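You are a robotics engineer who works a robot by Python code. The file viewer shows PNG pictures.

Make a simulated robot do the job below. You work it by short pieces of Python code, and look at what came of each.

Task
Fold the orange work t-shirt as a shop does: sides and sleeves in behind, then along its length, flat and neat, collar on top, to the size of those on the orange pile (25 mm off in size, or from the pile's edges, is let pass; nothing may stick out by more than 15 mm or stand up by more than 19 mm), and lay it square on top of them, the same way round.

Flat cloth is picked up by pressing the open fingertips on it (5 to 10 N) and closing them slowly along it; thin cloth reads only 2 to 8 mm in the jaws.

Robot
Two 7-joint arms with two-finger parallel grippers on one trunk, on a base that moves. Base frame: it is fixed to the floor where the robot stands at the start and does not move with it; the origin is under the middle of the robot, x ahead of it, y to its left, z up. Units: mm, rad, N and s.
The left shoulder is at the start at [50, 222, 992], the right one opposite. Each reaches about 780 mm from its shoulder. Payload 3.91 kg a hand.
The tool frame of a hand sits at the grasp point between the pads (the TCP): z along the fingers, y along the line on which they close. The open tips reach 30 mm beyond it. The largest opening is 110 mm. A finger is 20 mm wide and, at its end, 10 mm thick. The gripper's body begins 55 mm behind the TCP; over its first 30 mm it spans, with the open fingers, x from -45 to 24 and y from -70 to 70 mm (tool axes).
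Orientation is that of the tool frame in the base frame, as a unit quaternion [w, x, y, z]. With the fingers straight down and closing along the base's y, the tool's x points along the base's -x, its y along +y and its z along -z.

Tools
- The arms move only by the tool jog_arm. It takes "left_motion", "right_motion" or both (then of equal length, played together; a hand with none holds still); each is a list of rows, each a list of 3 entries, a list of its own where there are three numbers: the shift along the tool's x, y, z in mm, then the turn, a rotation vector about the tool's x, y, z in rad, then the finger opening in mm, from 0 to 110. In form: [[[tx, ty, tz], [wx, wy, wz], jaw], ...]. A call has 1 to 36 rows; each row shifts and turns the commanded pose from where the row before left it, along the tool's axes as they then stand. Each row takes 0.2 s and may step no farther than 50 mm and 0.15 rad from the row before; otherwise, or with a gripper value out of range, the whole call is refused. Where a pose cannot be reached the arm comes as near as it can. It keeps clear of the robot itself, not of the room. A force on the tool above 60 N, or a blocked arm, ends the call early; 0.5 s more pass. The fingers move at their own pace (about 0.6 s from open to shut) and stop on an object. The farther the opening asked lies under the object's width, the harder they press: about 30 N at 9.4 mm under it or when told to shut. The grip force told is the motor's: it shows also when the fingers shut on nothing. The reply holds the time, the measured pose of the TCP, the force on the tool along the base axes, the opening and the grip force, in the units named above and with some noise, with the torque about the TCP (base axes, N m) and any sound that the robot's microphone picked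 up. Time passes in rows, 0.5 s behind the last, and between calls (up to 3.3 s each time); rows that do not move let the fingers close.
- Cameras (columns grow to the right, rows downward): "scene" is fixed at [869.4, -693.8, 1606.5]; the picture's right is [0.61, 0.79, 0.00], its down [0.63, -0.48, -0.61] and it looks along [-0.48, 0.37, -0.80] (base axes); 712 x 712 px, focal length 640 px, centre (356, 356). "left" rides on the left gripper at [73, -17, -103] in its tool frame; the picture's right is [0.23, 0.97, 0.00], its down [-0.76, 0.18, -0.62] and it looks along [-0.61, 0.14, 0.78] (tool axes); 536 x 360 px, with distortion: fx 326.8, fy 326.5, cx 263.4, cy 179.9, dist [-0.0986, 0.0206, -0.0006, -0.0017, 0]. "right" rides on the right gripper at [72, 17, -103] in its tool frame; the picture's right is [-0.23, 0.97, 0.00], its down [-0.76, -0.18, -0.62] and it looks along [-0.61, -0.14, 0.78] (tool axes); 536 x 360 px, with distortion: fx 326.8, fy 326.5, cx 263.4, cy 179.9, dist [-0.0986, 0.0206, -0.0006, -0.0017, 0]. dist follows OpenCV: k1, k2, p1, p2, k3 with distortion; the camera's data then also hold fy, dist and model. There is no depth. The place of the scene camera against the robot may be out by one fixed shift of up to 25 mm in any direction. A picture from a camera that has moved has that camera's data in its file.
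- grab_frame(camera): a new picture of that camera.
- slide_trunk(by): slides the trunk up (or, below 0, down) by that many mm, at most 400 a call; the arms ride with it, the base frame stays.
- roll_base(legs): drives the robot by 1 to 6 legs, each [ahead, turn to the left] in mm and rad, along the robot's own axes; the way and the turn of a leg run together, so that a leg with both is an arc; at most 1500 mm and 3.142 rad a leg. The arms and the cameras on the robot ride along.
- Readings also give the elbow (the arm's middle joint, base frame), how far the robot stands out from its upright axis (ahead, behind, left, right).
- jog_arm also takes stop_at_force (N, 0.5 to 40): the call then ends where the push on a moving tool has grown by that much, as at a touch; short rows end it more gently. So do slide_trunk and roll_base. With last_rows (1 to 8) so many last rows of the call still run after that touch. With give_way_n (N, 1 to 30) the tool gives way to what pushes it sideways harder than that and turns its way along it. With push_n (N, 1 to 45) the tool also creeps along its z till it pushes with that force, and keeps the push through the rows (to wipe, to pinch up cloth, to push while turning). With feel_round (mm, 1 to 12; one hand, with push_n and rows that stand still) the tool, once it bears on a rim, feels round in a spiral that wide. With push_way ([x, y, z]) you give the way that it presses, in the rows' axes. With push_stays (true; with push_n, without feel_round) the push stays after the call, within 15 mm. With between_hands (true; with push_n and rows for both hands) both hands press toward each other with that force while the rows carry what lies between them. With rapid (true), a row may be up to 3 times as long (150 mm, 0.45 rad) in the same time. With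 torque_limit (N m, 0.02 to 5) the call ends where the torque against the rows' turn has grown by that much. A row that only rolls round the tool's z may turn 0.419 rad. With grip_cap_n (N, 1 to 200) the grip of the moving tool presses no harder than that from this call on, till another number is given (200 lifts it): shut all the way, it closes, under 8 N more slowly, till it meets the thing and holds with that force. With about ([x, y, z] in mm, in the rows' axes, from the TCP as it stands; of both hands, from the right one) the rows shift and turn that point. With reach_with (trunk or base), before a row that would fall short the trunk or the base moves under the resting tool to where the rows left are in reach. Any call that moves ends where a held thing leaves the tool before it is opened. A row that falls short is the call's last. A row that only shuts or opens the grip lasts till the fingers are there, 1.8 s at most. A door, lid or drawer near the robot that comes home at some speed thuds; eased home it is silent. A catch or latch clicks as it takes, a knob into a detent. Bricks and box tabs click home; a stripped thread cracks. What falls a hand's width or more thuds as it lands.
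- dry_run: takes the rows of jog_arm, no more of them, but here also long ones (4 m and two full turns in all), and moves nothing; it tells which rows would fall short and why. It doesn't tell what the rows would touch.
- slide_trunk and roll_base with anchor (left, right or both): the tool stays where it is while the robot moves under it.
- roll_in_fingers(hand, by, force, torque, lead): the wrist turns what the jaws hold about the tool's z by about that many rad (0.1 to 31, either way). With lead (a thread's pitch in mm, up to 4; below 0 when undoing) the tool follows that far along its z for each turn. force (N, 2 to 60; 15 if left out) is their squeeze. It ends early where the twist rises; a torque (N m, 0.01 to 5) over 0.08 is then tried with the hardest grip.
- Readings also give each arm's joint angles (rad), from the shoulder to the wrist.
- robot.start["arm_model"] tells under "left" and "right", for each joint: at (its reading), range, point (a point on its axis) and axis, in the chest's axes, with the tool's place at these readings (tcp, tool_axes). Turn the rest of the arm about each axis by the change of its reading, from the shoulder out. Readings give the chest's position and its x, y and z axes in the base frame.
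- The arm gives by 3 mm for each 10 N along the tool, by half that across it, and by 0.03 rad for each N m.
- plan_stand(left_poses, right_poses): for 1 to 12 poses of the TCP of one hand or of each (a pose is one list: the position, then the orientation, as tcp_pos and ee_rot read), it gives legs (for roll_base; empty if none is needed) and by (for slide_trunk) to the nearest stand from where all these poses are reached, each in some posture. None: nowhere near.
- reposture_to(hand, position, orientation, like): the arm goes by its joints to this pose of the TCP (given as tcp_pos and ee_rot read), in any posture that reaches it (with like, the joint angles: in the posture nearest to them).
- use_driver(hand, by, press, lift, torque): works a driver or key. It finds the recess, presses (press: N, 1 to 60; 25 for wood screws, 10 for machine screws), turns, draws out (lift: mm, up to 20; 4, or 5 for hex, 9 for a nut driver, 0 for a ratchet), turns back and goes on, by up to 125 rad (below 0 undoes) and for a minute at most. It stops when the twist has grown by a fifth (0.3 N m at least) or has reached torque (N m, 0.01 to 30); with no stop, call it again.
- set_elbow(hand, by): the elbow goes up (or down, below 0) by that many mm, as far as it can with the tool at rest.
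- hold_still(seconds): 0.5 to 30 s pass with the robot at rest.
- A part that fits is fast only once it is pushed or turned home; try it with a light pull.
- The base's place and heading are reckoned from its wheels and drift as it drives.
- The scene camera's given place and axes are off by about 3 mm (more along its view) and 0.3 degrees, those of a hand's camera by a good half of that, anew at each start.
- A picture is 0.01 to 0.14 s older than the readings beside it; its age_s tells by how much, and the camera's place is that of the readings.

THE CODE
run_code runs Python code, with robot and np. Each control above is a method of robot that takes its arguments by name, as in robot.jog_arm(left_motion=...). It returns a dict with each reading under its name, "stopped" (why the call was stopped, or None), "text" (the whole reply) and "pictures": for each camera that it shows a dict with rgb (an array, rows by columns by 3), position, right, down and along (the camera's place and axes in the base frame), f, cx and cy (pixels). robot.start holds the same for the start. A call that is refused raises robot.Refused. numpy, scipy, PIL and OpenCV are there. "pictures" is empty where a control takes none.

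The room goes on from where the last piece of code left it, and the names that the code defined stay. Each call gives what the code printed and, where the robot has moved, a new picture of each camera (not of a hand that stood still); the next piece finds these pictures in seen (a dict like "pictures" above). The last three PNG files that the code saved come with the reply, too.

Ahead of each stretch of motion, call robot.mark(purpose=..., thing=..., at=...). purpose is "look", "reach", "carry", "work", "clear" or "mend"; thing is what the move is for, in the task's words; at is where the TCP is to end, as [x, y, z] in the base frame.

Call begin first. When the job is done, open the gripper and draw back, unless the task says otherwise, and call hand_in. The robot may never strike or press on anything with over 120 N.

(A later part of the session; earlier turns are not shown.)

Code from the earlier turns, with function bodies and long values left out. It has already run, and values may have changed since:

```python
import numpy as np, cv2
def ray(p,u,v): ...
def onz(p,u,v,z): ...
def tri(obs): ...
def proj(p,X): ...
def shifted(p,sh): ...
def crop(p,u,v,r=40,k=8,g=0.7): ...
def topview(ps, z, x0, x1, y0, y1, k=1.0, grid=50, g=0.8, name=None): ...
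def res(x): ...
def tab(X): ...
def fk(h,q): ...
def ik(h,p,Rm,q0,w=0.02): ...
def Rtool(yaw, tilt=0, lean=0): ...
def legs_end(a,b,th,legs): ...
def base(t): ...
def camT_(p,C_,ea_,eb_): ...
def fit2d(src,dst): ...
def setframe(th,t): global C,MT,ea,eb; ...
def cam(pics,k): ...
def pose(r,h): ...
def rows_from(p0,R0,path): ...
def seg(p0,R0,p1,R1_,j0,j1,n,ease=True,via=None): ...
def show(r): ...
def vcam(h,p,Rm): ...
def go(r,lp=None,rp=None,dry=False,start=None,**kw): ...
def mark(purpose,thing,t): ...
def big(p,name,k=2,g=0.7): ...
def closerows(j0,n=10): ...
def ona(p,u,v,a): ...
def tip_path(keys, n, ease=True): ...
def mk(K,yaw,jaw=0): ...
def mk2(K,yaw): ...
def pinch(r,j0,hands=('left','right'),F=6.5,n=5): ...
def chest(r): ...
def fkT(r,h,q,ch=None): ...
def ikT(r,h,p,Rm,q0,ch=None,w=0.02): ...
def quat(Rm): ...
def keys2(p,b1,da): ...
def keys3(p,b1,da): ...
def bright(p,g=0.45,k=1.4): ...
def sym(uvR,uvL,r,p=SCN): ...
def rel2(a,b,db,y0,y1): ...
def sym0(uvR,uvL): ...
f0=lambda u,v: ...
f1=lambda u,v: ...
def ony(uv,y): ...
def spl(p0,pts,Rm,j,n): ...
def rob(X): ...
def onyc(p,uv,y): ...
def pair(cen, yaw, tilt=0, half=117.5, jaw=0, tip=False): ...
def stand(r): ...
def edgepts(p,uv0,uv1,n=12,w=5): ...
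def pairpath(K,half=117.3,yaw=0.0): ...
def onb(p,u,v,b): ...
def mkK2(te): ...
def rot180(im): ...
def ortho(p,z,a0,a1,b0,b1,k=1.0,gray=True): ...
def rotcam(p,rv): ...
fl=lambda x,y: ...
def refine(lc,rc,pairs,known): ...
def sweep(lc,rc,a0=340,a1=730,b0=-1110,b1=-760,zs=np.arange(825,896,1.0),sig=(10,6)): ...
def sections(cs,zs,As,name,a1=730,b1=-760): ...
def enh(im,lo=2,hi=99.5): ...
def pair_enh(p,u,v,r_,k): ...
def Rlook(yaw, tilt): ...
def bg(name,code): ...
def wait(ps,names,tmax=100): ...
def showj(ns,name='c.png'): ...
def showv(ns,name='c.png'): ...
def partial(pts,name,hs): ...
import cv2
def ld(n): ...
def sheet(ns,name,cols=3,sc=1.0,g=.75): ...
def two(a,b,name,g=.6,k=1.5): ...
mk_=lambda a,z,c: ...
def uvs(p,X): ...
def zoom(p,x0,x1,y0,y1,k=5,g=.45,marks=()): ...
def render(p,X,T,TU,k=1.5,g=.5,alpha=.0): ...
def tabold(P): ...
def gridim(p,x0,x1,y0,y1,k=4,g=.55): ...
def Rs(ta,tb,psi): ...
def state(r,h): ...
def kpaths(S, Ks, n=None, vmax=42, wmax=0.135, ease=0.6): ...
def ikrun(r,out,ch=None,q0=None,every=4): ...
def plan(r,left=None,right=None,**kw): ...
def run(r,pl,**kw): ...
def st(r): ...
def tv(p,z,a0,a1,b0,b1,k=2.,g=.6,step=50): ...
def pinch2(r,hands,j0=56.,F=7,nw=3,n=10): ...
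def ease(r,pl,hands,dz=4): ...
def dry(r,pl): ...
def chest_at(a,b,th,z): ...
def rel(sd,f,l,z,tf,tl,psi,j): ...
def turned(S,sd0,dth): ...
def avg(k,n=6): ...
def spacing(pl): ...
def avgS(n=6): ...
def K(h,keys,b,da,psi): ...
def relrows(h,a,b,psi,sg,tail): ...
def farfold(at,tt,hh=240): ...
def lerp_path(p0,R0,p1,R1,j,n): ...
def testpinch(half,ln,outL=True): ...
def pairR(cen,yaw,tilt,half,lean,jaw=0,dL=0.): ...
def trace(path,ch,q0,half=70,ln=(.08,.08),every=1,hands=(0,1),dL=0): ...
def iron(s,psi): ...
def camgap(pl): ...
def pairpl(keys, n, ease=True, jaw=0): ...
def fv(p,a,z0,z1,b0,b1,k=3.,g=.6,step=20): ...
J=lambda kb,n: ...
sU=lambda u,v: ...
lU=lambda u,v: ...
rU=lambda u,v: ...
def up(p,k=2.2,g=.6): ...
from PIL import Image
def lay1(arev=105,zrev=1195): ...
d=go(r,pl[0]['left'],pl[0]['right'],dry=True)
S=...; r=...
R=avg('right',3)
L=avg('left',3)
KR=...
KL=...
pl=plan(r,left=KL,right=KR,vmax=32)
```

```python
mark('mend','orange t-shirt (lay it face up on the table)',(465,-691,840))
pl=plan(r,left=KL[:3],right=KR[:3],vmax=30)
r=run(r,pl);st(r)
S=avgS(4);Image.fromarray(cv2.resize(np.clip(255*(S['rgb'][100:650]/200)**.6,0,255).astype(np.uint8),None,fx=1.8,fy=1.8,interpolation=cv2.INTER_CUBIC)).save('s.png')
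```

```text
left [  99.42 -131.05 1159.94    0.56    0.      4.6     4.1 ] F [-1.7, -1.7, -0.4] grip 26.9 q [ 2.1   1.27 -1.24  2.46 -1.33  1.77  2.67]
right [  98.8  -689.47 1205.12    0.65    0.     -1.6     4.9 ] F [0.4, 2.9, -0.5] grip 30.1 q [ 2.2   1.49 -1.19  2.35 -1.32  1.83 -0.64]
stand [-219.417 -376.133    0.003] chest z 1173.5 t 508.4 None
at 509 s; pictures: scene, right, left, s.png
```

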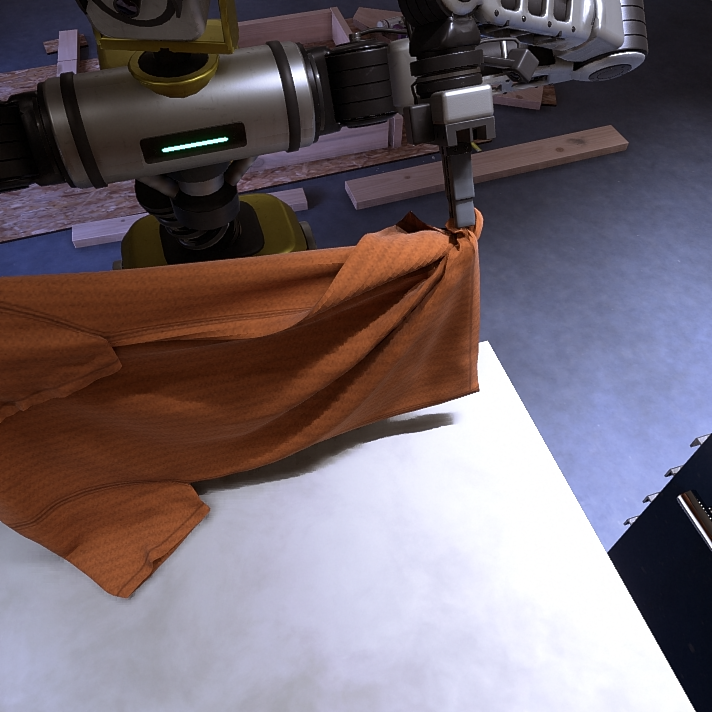

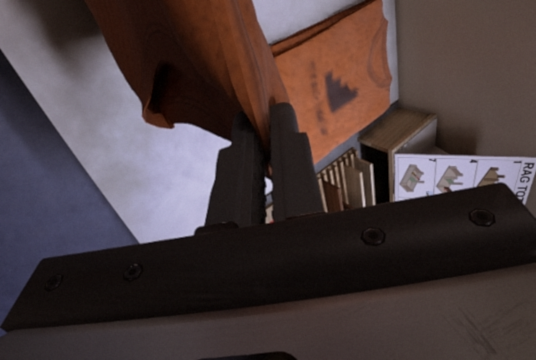

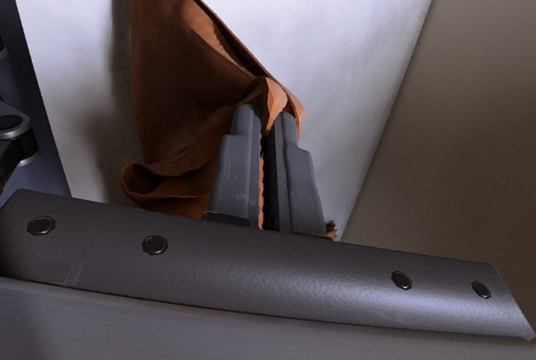

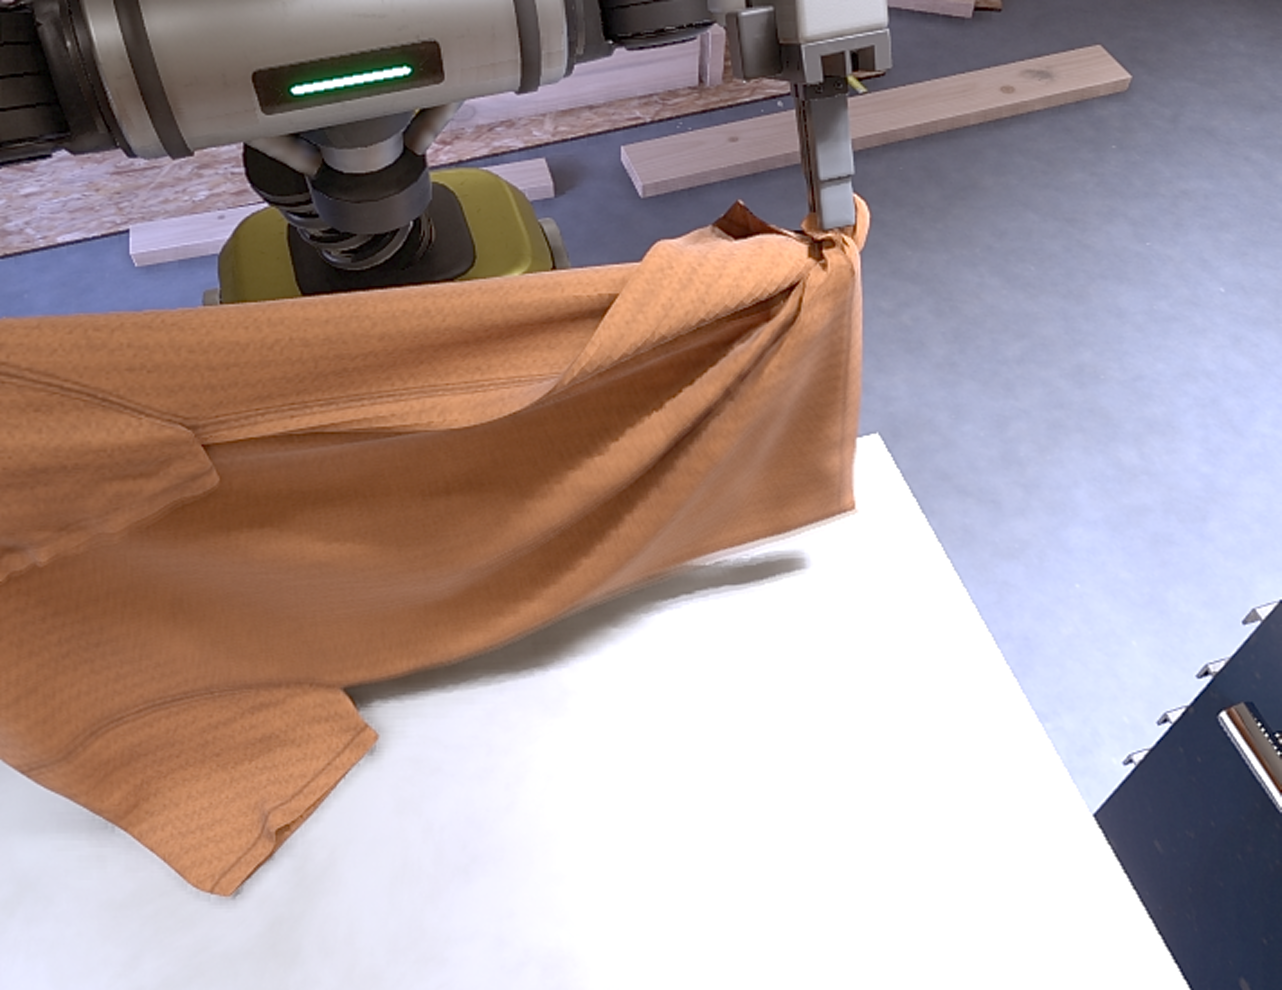

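```python
pl=plan(r,left=KL[3:],right=KR[3:],vmax=28)
r=run(r,pl);st(r)
S=avgS(6);Image.fromarray(tv(S,806,40,520,-760,20,k=1.65,g=.8)).save('s.png')
```

```text
left [ 443.67 -131.68  818.43    0.59   -0.      4.6     4.1 ] F [-2.5, -1.1, 0.5] grip 26.8 q [ 1.3   0.57 -1.7   1.08 -2.09  0.75  2.25]
right [ 487.38 -691.25  818.97    0.85    0.     -1.6     4.9 ] F [-1.5, 3.7, 0.0] grip 29.9 q [ 1.25  0.62 -1.77  0.92 -2.25  0.37 -0.65]
stand [-219.417 -376.133    0.003] chest z 1173.3 t 515.6 None
at 516 s; pictures: scene, right, left, s.png
```

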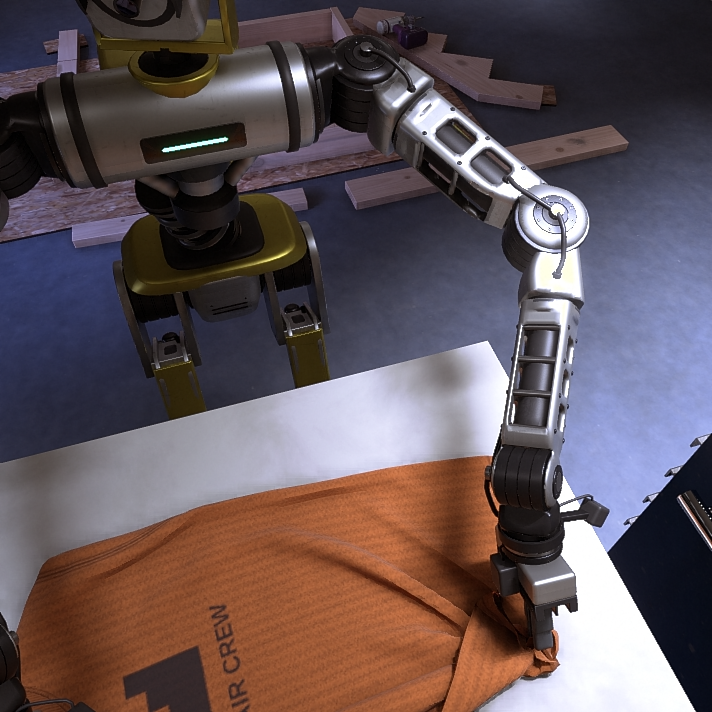

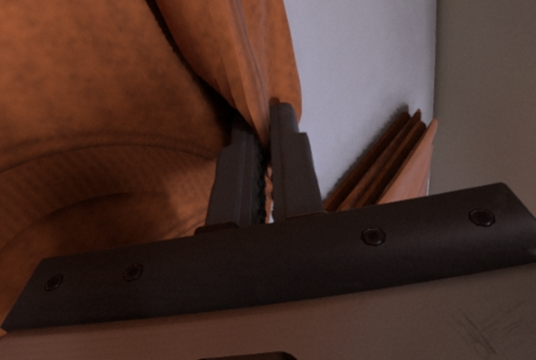

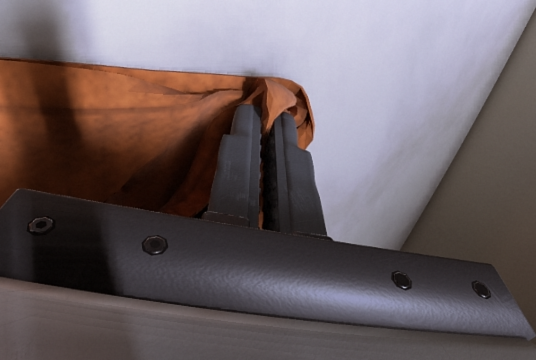

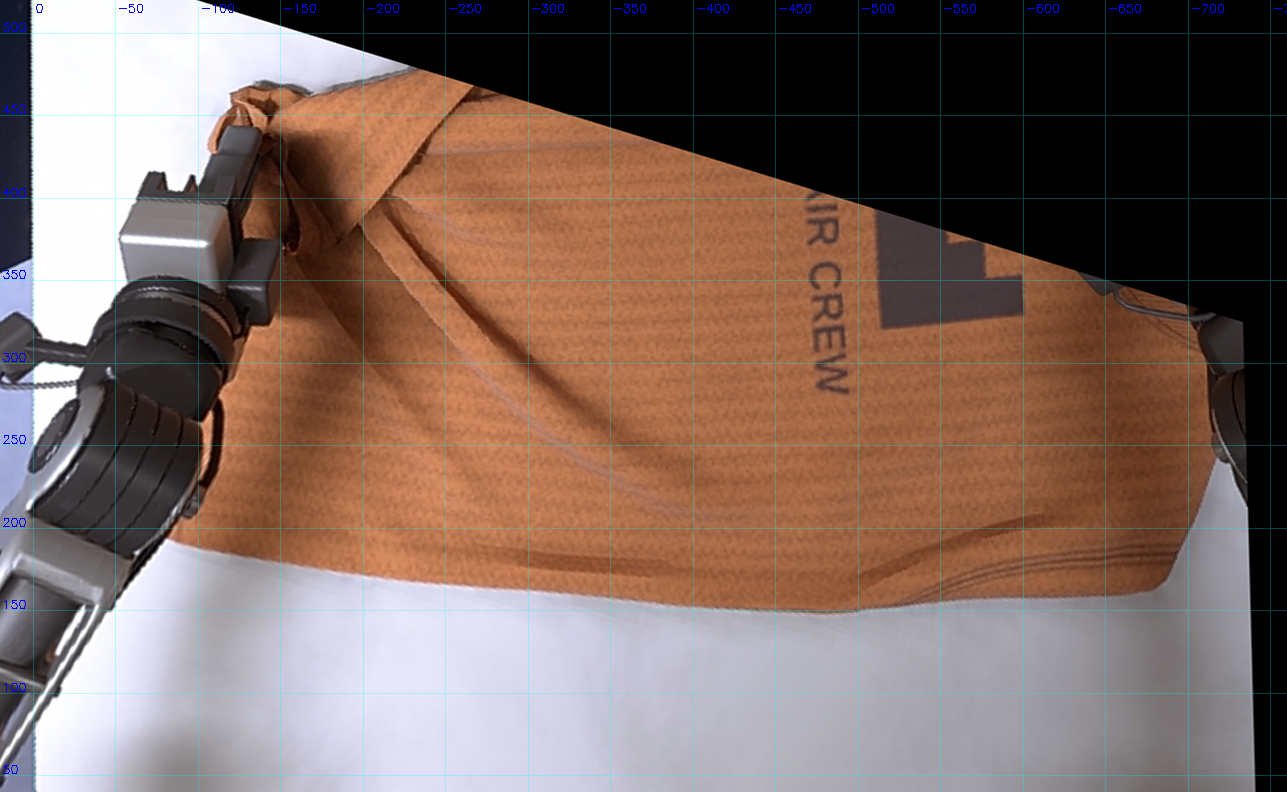

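```python
KL=[(436,-130,830,.58,0,4.6,26),(405,-122,880,.48,0,4.62,36),(340,-105,925,.2,0,4.68,50),(300,-95,915,0,0,4.71,56)]
KR=[(478,-691,829,.83,0,-1.6,30),(438,-694,875,.68,0,-1.6,40),(360,-705,935,.3,0,-1.58,52),(305,-720,945,0,0,-1.57,56)]
pl=plan(r,left=KL,right=KR,vmax=32)
for h in pl[0]:
    p_,R_=pose(r,h);pl[0][h]=[(p_,R_,22.)]+[(p,R2,max(j,26.)) for p,R2,j in pl[0][h]]
q=ikrun(r,pl[0]);d=go(r,pl[0]['left'],pl[0]['right'],dry=True)
if 'every row' in d['text']:
    mark('reach','orange t-shirt (near fold line, at shoulder and hem)',(275,-700,835))
    r=run(r,pl);st(r)
    S=avgS(6);Image.fromarray(tv(S,805,100,520,-760,20,k=1.65,g=.8)).save('s.png')
    R=avg('right');Image.fromarray(tv(R,805,120,540,-820,-480,k=2.6,g=.55,step=20)).save('s3.png')
    L=avg('left');Image.fromarray(tv(L,805,140,500,-260,0,k=3,g=.55,step=20)).save('s2.png')
```

```text
left 12 rows, worst err 0.0 end q [ 1.53  0.79 -1.64  1.38 -1.58  1.47  2.15] min elbow 1.08 j5 -2.09..-1.58 j7 2.15..2.26
right 12 rows, worst err 0.0 end q [ 1.66  0.89 -1.75  1.31 -1.49  1.49 -1.16] min elbow 0.92 j5 -2.27..-1.49 j7 -1.16..-0.63
every row is in reach
left [300.44 -94.74 913.7    0.01   0.     4.71  54.2 ] F [-0.6, 1.3, -1.1] grip 0.1 q [ 1.53  0.8  -1.64  1.38 -1.58  1.47  2.15]
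right [ 304.87 -719.54  946.     -0.      0.     -1.57   56.3 ] F [0.6, 0.7, -1.7] grip 0.1 q [ 1.66  0.89 -1.74  1.3  -1.49  1.49 -1.16]
stand [-219.385 -376.227    0.003] chest z 1173.7 t 523.8 None
at 524 s; pictures: scene, right, left, s.png, s3.png, s2.png
```

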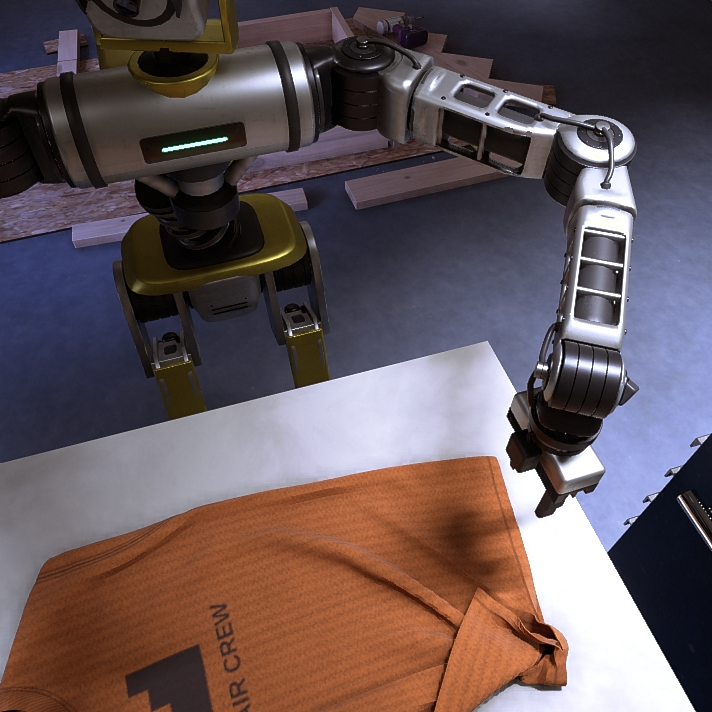

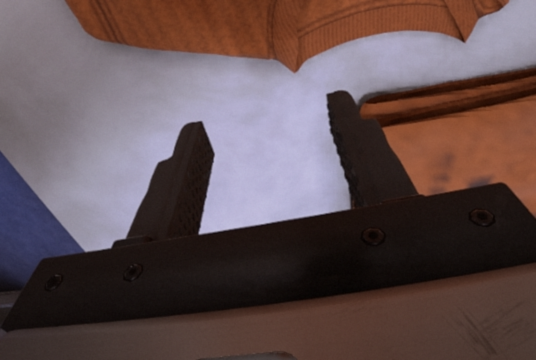

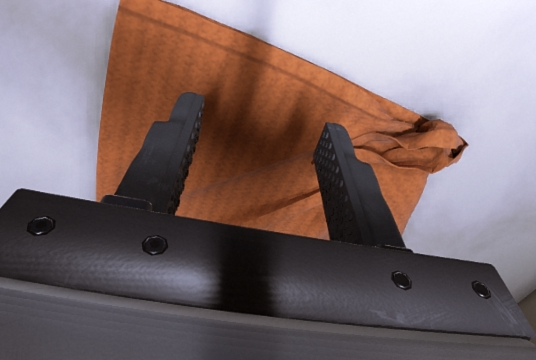

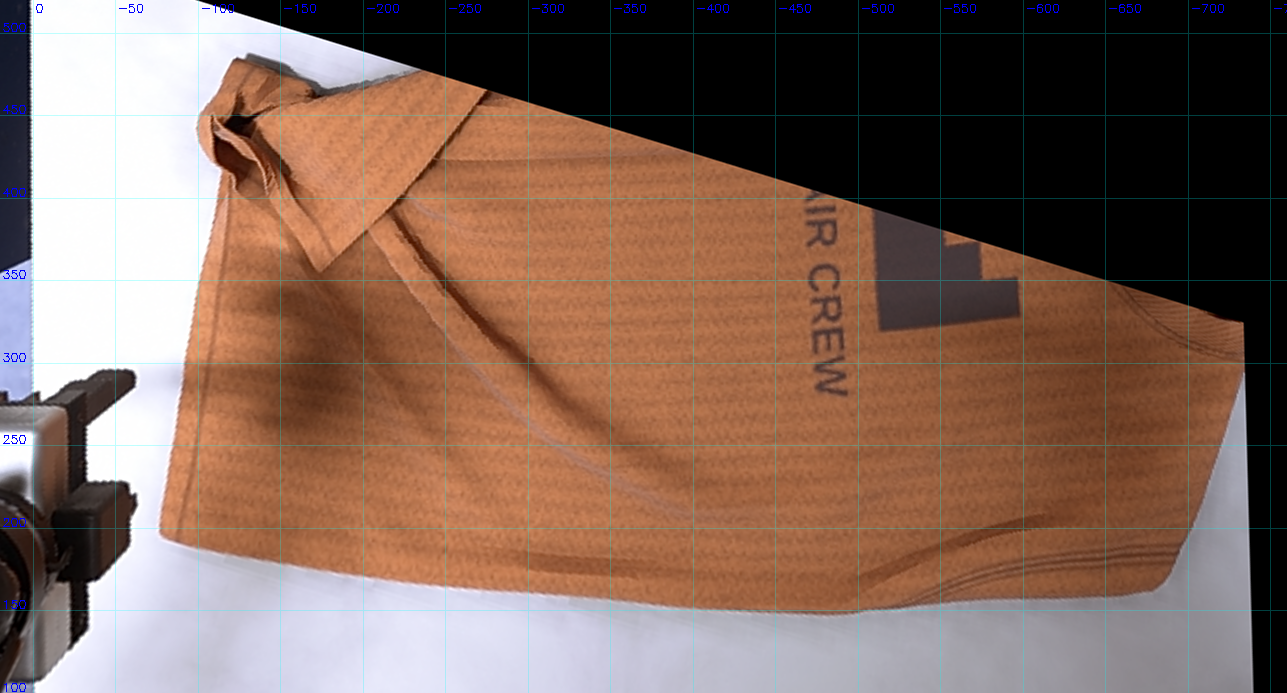

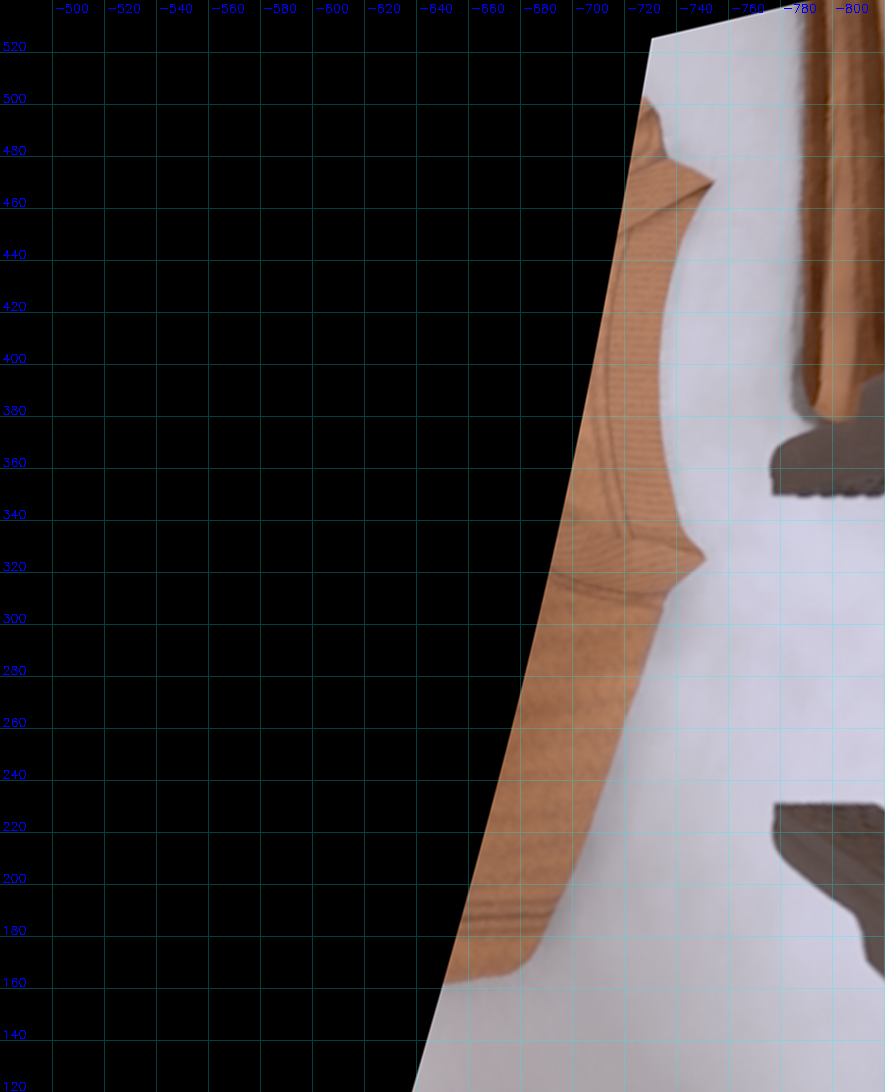

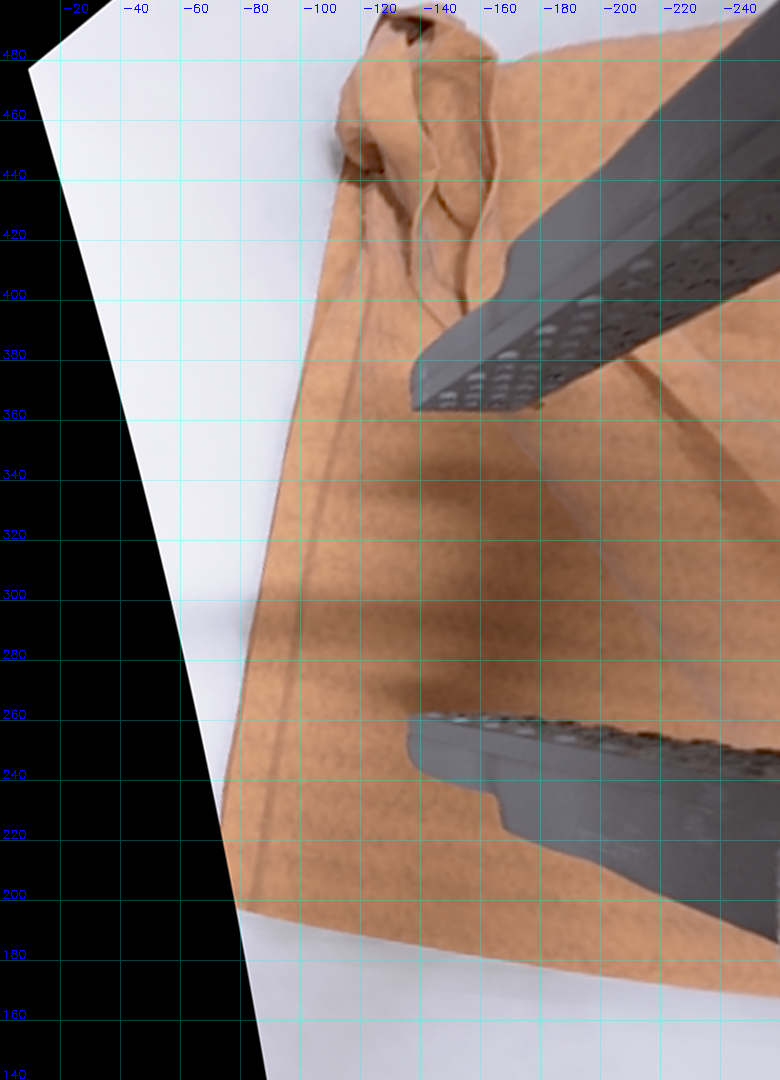

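```python
S=avgS(24)
im=tv(S,805,130,440,-760,-50,k=1.8,g=1.,step=1000).astype(np.float32)
g=im[...,0];hp=cv2.GaussianBlur(g,(0,0),sigmaX=9,sigmaY=1.0)/(cv2.GaussianBlur(g,(0,0),sigmaX=9,sigmaY=9)+1)
o=np.clip(128+(hp-1)*2200,0,255).astype(np.uint8)
Image.fromarray(o).save('s.png')
L=avg('left',10)
Image.fromarray(cv2.resize(np.clip(255*(L['rgb'][0:210,70:330]/190)**.9,0,255).astype(np.uint8),None,fx=4.5,fy=4.5,interpolation=cv2.INTER_CUBIC)).save('s2.png')
```

```text
at 524 s; pictures: s.png, s2.png
```

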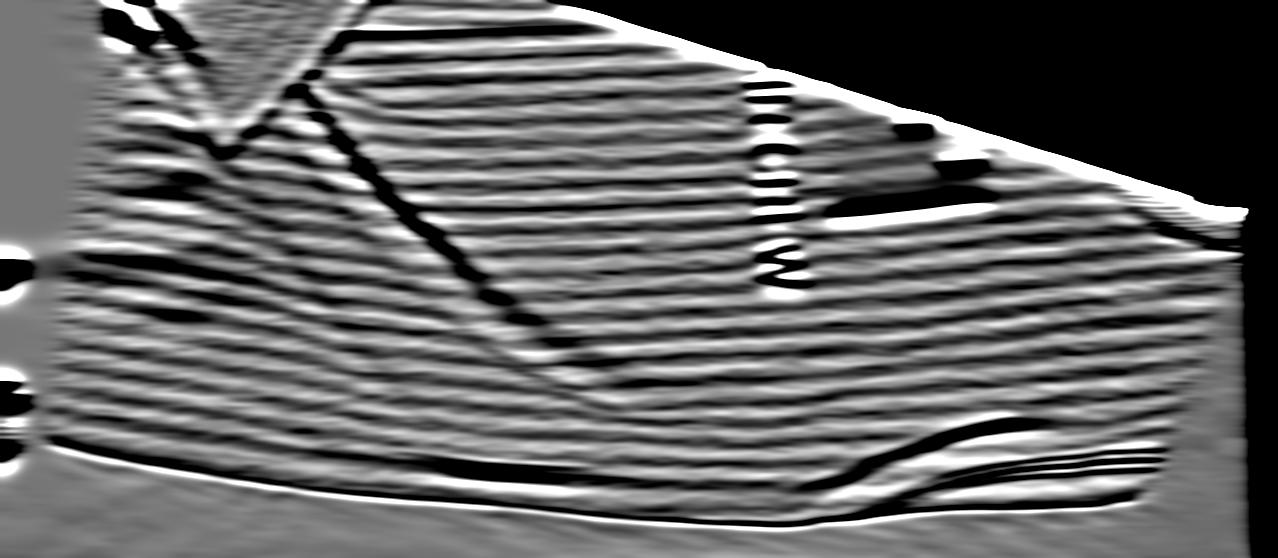

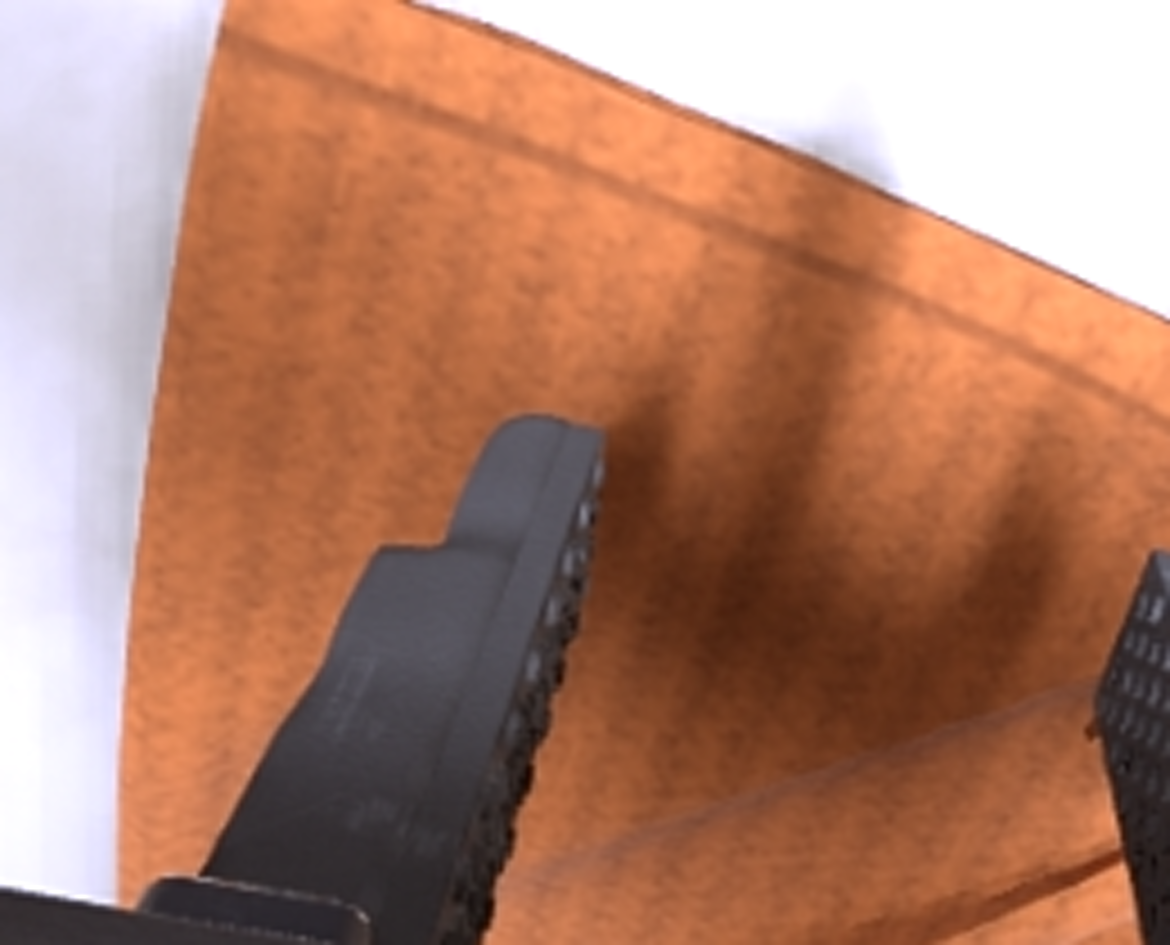

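```python
def stripes(im,k):
    g=im[...,0].astype(np.float32)
    return cv2.GaussianBlur(g,(0,0),sigmaX=4*k,sigmaY=.6*k)/(cv2.GaussianBlur(g,(0,0),sigmaX=4*k,sigmaY=4*k)+1)-1
def follow(hp,k,a1,b1,a,b,bend,per=9.3,hw=14):
    # phase-locked tracing of a stripe from (a,b) to b=bend
    from scipy.ndimage import map_coordinates as mc
    d=np.arange(-hw,hw+.1,.5);w=np.hanning(len(d));out=[]
    def ph(a,b): v=mc(hp,[(a1-(a+d))*k,np.full(len(d),(b1-b)*k)],order=1);z=(np.clip(v,-.04,.04)*w*np.exp(2j*np.pi*d/per)).sum();return z
    z0=ph(a,b);s=2*np.sign(bend-b)
    while (bend-b)*s>0:
        b+=s;dz=np.angle(ph(a,b)/z0);a+=.6*dz*per/2/np.pi;out.append((a,b))
    return np.array(out)
k=3;im=tv(S,805,130,440,-760,-50,k=k,g=1.,step=1000);hp=stripes(im,k)
t1=follow(hp,k,440,-50,276,-700,-450);print(np.round(t1[::20],1),t1[-1])
for a0 in(190,200):
    t2=follow(hp,k,440,-50,a0,-450,-105);print(np.round(t2[::25],1).tolist(),t2[-1])
edge={}
for b in(-690,-600,-500,-450,-400,-300,-200,-105):
    c=im[:,int((-50-b)*k),2].astype(float);i=np.where(c[int(210*k):]>(c[int(210*k):].max()+c[int(215*k)])/2)[0][0]+210*k;edge[b]=round(440-i/k,1)
print(edge)
from scipy.signal import periodogram
for b in(-430,-640,-130):
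    v=hp[int((440-300)*k):int((440-205)*k),int((-50-b)*k)];f,P=periodogram(v*np.hanning(len(v)),fs=k,nfft=8192);m=(f>.07)&(f<.16);print(b,1/f[m][P[m].argmax()])
```

```text
[[ 275.9 -698. ]
 [ 271.6 -658. ]
 [ 267.  -618. ]
 [ 261.6 -578. ]
 [ 257.4 -538. ]
 [ 255.9 -498. ]
 [ 254.2 -458. ]] [ 253.5184212 -450.       ]
[[190.1, -448.0], [193.1, -398.0], [194.5, -348.0], [199.6, -298.0], [205.3, -248.0], [213.8, -198.0], [222.3, -148.0]] [ 229.46576105 -104.        ]
[[200.1, -448.0], [202.1, -398.0], [204.3, -348.0], [209.3, -298.0], [214.5, -248.0], [224.0, -198.0], [233.6, -148.0]] [ 241.4049717 -104.       ]
{-690: np.float64(174.0), -600: np.float64(157.0), -500: np.float64(148.3), -450: np.float64(148.7), -400: np.float64(151.3), -300: np.float64(161.0), -200: np.float64(170.7), -105: np.float64(186.7)}
-430 12.70077519379845
-640 13.320325203252033
-130 12.880503144654089
at 524 s; pictures: none, as the robot has not moved
```

```python
KL=[(281,-104,845,0,0,4.56,54),(279,-105,807,0,0,4.54,54)]
KR=[(279,-702,850,0,0,-1.48,54),(276,-700,807.5,0,0,-1.47,54)]
pl=plan(r,left=KL,right=KR,vmax=26);q=ikrun(r,pl[0])
mark('reach','orange t-shirt (near fold line, at shoulder and hem)',(276,-700,833))
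r=run(r,pl);st(r)
L=avg('left',3);R=avg('right',3)
Image.fromarray(np.vstack([cv2.resize(np.clip(255*(X['rgb']/170)**.6,0,255).astype(np.uint8),None,fx=1.8,fy=1.8,interpolation=cv2.INTER_CUBIC) for X in(L,R)])).save('s2.png')
Image.fromarray(tv(R,804,220,380,-760,-640,k=5,g=.55,step=20)).save('s3.png')
```

```text
left 8 rows, worst err 0.0 end q [ 1.34  0.77 -1.71  1.38 -1.68  1.25  2.03] min elbow 1.38 j5 -1.68..-1.59 j7 2.03..2.14
right 8 rows, worst err 0.0 end q [ 1.41  0.88 -1.82  1.37 -1.6   1.19 -1.16] min elbow 1.33 j5 -1.60..-1.50 j7 -1.16..-1.14
left [ 278.48 -104.95  806.8    -0.      0.      4.54   54.2 ] F [-0.1, 1.7, -0.4] grip 0.1 q [ 1.34  0.77 -1.7   1.38 -1.69  1.26  2.03]
right [ 276.6  -700.83  807.2     0.     -0.     -1.47   53.4 ] F [0.4, -0.1, -0.3] grip 0.0 q [ 1.42  0.87 -1.83  1.36 -1.6   1.18 -1.16]
stand [-219.417 -376.133    0.003] chest z 1174.1 t 525.9 None
at 526 s; pictures: scene, right, left, s2.png, s3.png
```

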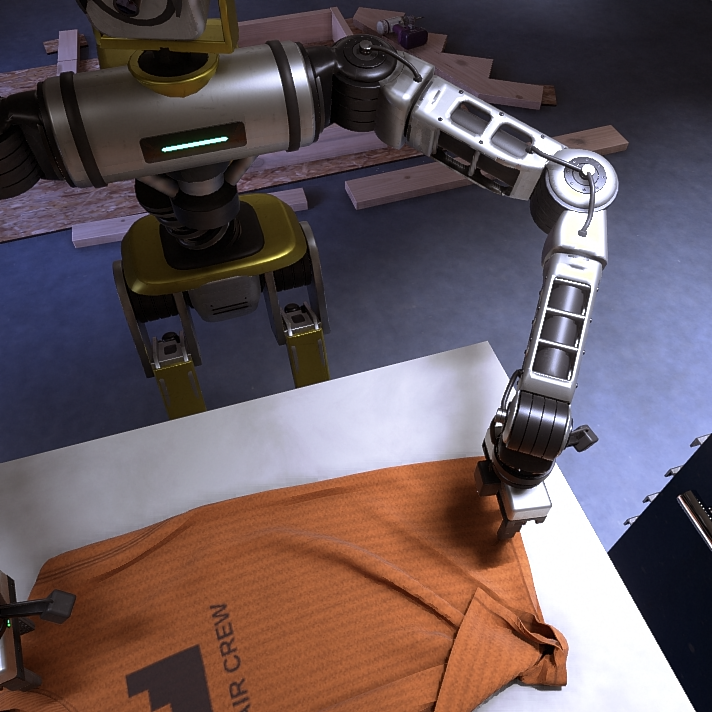

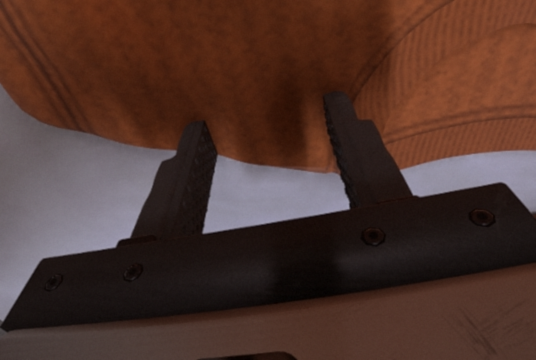

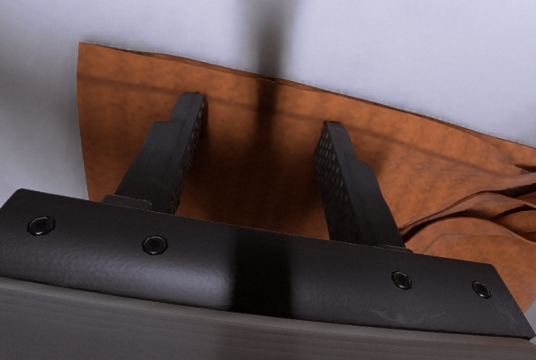

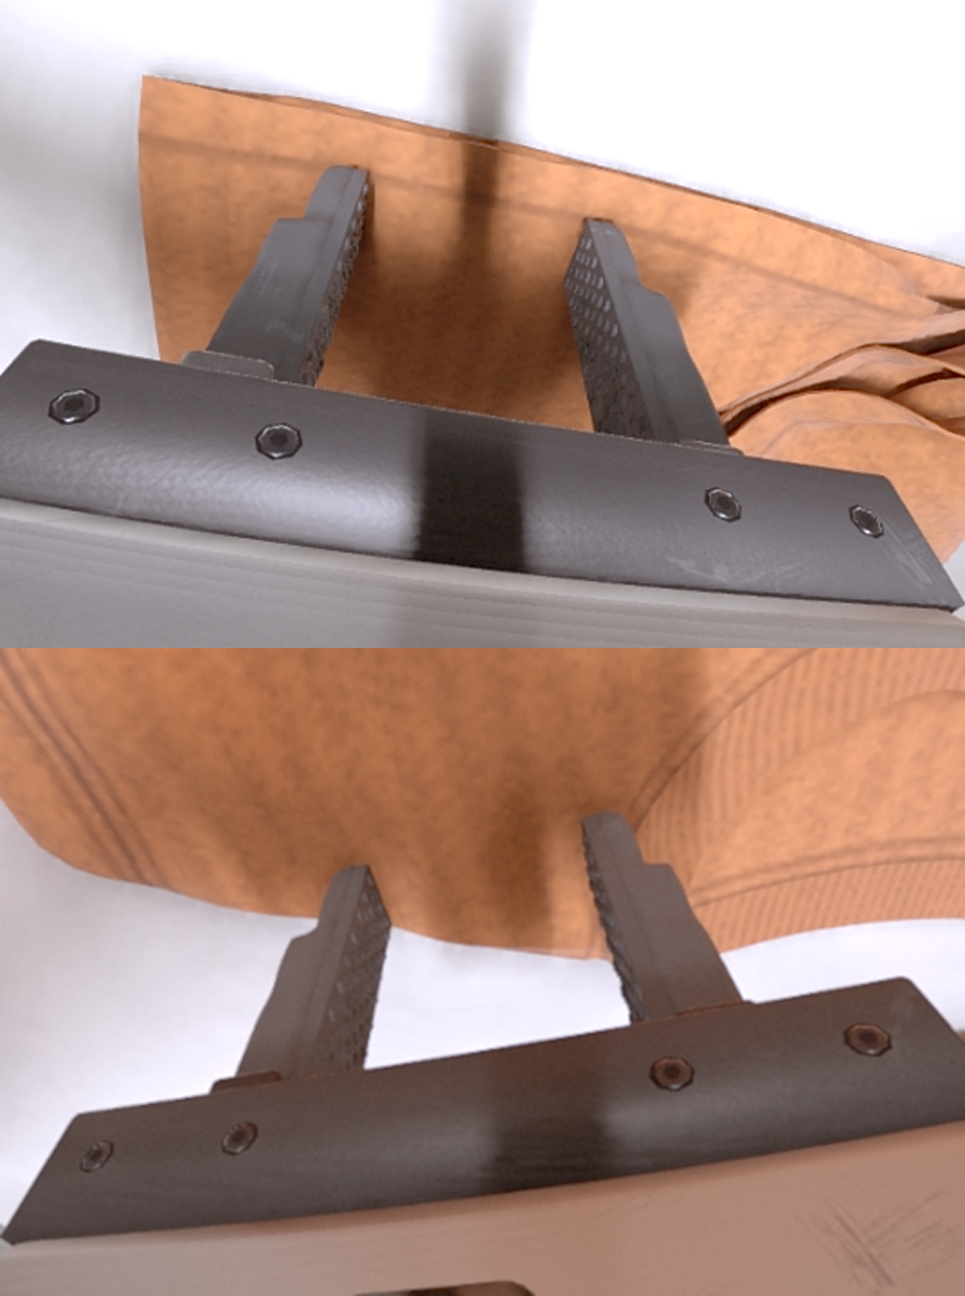

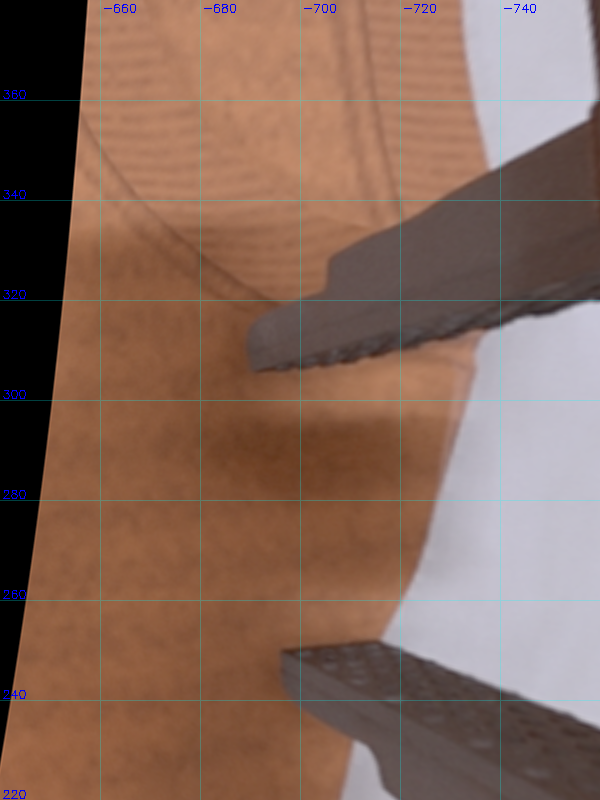

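```python
mark('work','near side and sleeve of the t-shirt (pinch the fold line)',(276,-700,833))
r=pinch2(r,('left','right'),54.,7,nw=4,n=7)
L=avg('left',3);R=avg('right',3)
Image.fromarray(np.vstack([cv2.resize(np.clip(255*(X['rgb']/170)**.6,0,255).astype(np.uint8),None,fx=1.8,fy=1.8,interpolation=cv2.INTER_CUBIC) for X in(L,R)])).save('s2.png')
```

```text
left [ 279.02 -105.04  801.1     0.      0.      4.54    3.5 ] F [1.1, -0.8, 6.2] grip 30.2 q [ 1.32  0.76 -1.7   1.37 -1.7   1.25  2.03]
right [ 277.46 -700.37  802.5     0.01    0.     -1.47    3.5 ] F [0.5, -0.7, 7.8] grip 19.0 q [ 1.4   0.87 -1.83  1.35 -1.6   1.16 -1.16]
stand [-219.417 -376.133    0.003] chest z 1174.1 t 529.9 None
[]
at 530 s; pictures: scene, right, left, s2.png
```

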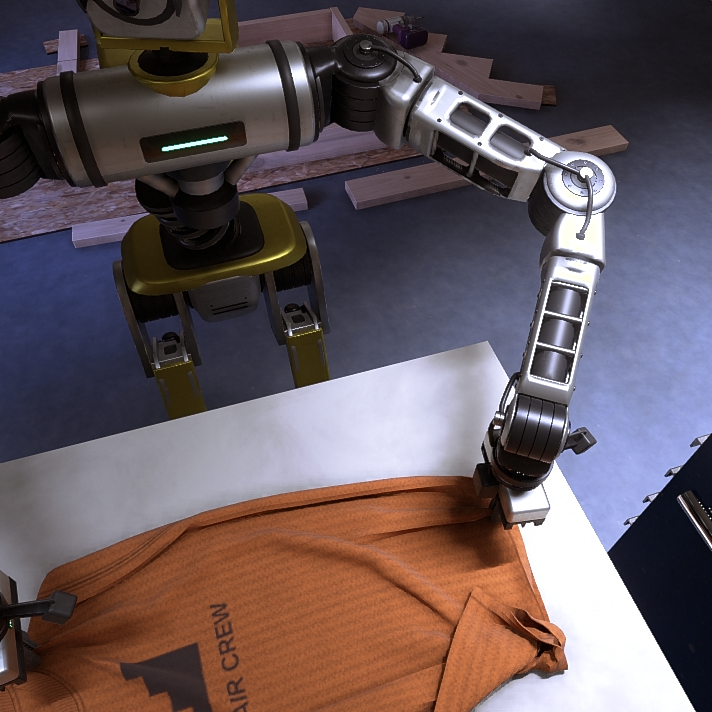

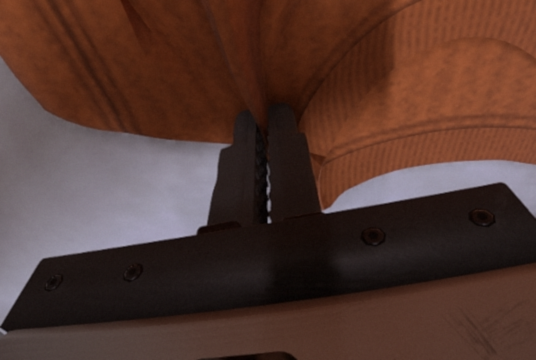

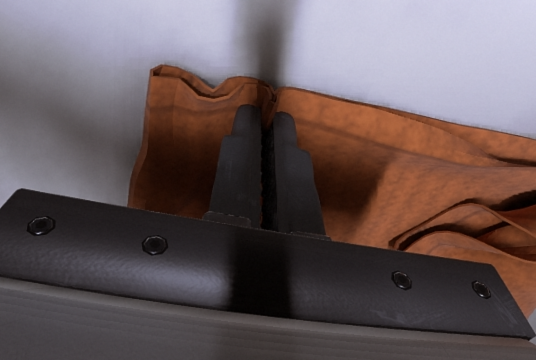

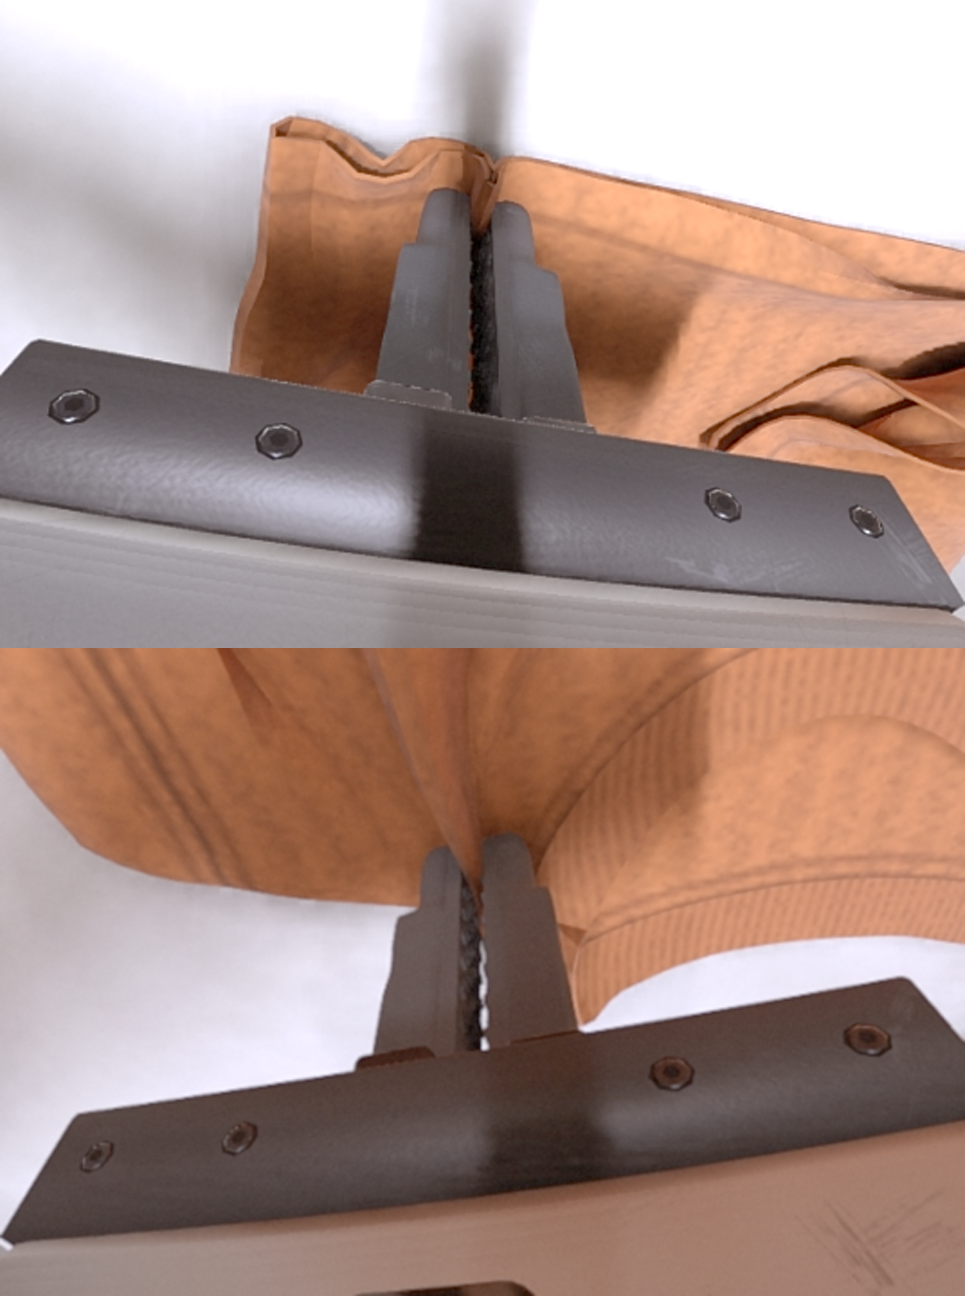

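```python
def KK(keys,h,bs,da,psi): return [(a+da,bb,802+hh,t,0,psi,0) for (a,hh,t),bb in zip(keys,bs)]
up=[(292,90,.08),(360,270,.45),(460,450,1.0),(535,560,1.35)]
down=[(545,520,1.38),(500,440,1.2),(395,345,.85),(272,228,.45),(215,166,.3),(152,102,.22),(110,64,.22),(72,30,.27),(38,8,.33)]
far=[(300,60,0),(300,4,0),(262,45,-.02),(160,140,-.06),(55,240,-.1),(104,198,-.05),(199,100,-.07),(269,28,-.24),(305,9,-.3)]
S0={h:state(r,h) for h in('left','right')}
for cz in(1174,1234):
    ch=chest_at(-219.4,-376.1,.003,cz);print('chest',cz);q0=None;Sx=dict(S0)
    for keys in(up,down,far):
        Kx={'left':KK(keys,'l',[-100]*20,0,4.68),'right':KK(keys,'r',[-706]*20,15 if keys is not far else -15,-1.6)}
        o=kpaths(Sx,Kx,vmax=35);q0=ikrun(r,o,ch,q0);Sx={h:np.array(Kx[h][-1]) for h in Kx}
```

```text
chest 1174
left 23 rows, worst err 0.0 end q [ 1.94  0.52 -1.38  0.88 -2.1   0.81  2.02] min elbow 0.88 j5 -2.10..-1.67 j7 2.02..2.22
right 23 rows, worst err 0.0 end q [ 1.97  0.52 -1.46  0.66 -1.84  0.7  -1.32] min elbow 0.66 j5 -1.87..-1.58 j7 -1.32..-1.03
left 27 rows, worst err 10.6 end q [ 0.93  1.46 -1.77  2.49 -2.66  1.06  2.88] min elbow 0.91 j5 -2.66..-1.79 j7 2.06..2.88
right 27 rows, worst err 0.0 end q [ 1.36  1.65 -2.14  2.43 -2.54  0.9  -0.42] min elbow 0.69 j5 -2.54..-1.73 j7 -1.28..-0.42
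left 49 rows, worst err 1.4 end q [ 1.28  0.44 -1.53  0.7  -1.6   1.61  1.8 ] min elbow 0.70 j5 -2.58..-1.23 j7 1.80..2.85
right 49 rows, worst err 0.0 end q [ 1.39  0.57 -1.84  0.79 -1.35  1.5  -1.35] min elbow 0.79 j5 -2.44..-1.24 j7 -1.35..-0.46
chest 1234
left 23 rows, worst err 0.0 end q [ 1.83  0.62 -1.41  1.07 -2.23  0.76  2.2 ] min elbow 1.07 j5 -2.23..-1.73 j7 2.03..2.26
right 23 rows, worst err 0.0 end q [ 1.88  0.64 -1.51  0.9  -1.99  0.63 -1.09] min elbow 0.90 j5 -2.00..-1.61 j7 -1.18..-0.98
left 27 rows, worst err 0.3 end q [ 0.17  1.33 -1.14  2.36 -2.84  1.05  2.85] min elbow 1.08 j5 -2.84..-1.93 j7 2.24..2.98
right 27 rows, worst err 0.0 end q [ 1.13  1.48 -2.11  2.27 -2.78  0.8  -0.18] min elbow 0.91 j5 -2.78..-1.84 j7 -1.05..-0.18
left 49 rows, worst err 0.0 end q [ 1.11  0.25 -1.11  0.37 -2.02  1.58  1.62] min elbow 0.37 j5 -2.74..-1.47 j7 1.62..2.78
right 49 rows, worst err 0.0 end q [ 1.25  0.45 -1.8   0.53 -1.37  1.43 -1.46] min elbow 0.53 j5 -2.66..-1.37 j7 -1.46..-0.26
at 530 s; pictures: none, as the robot has not moved
```

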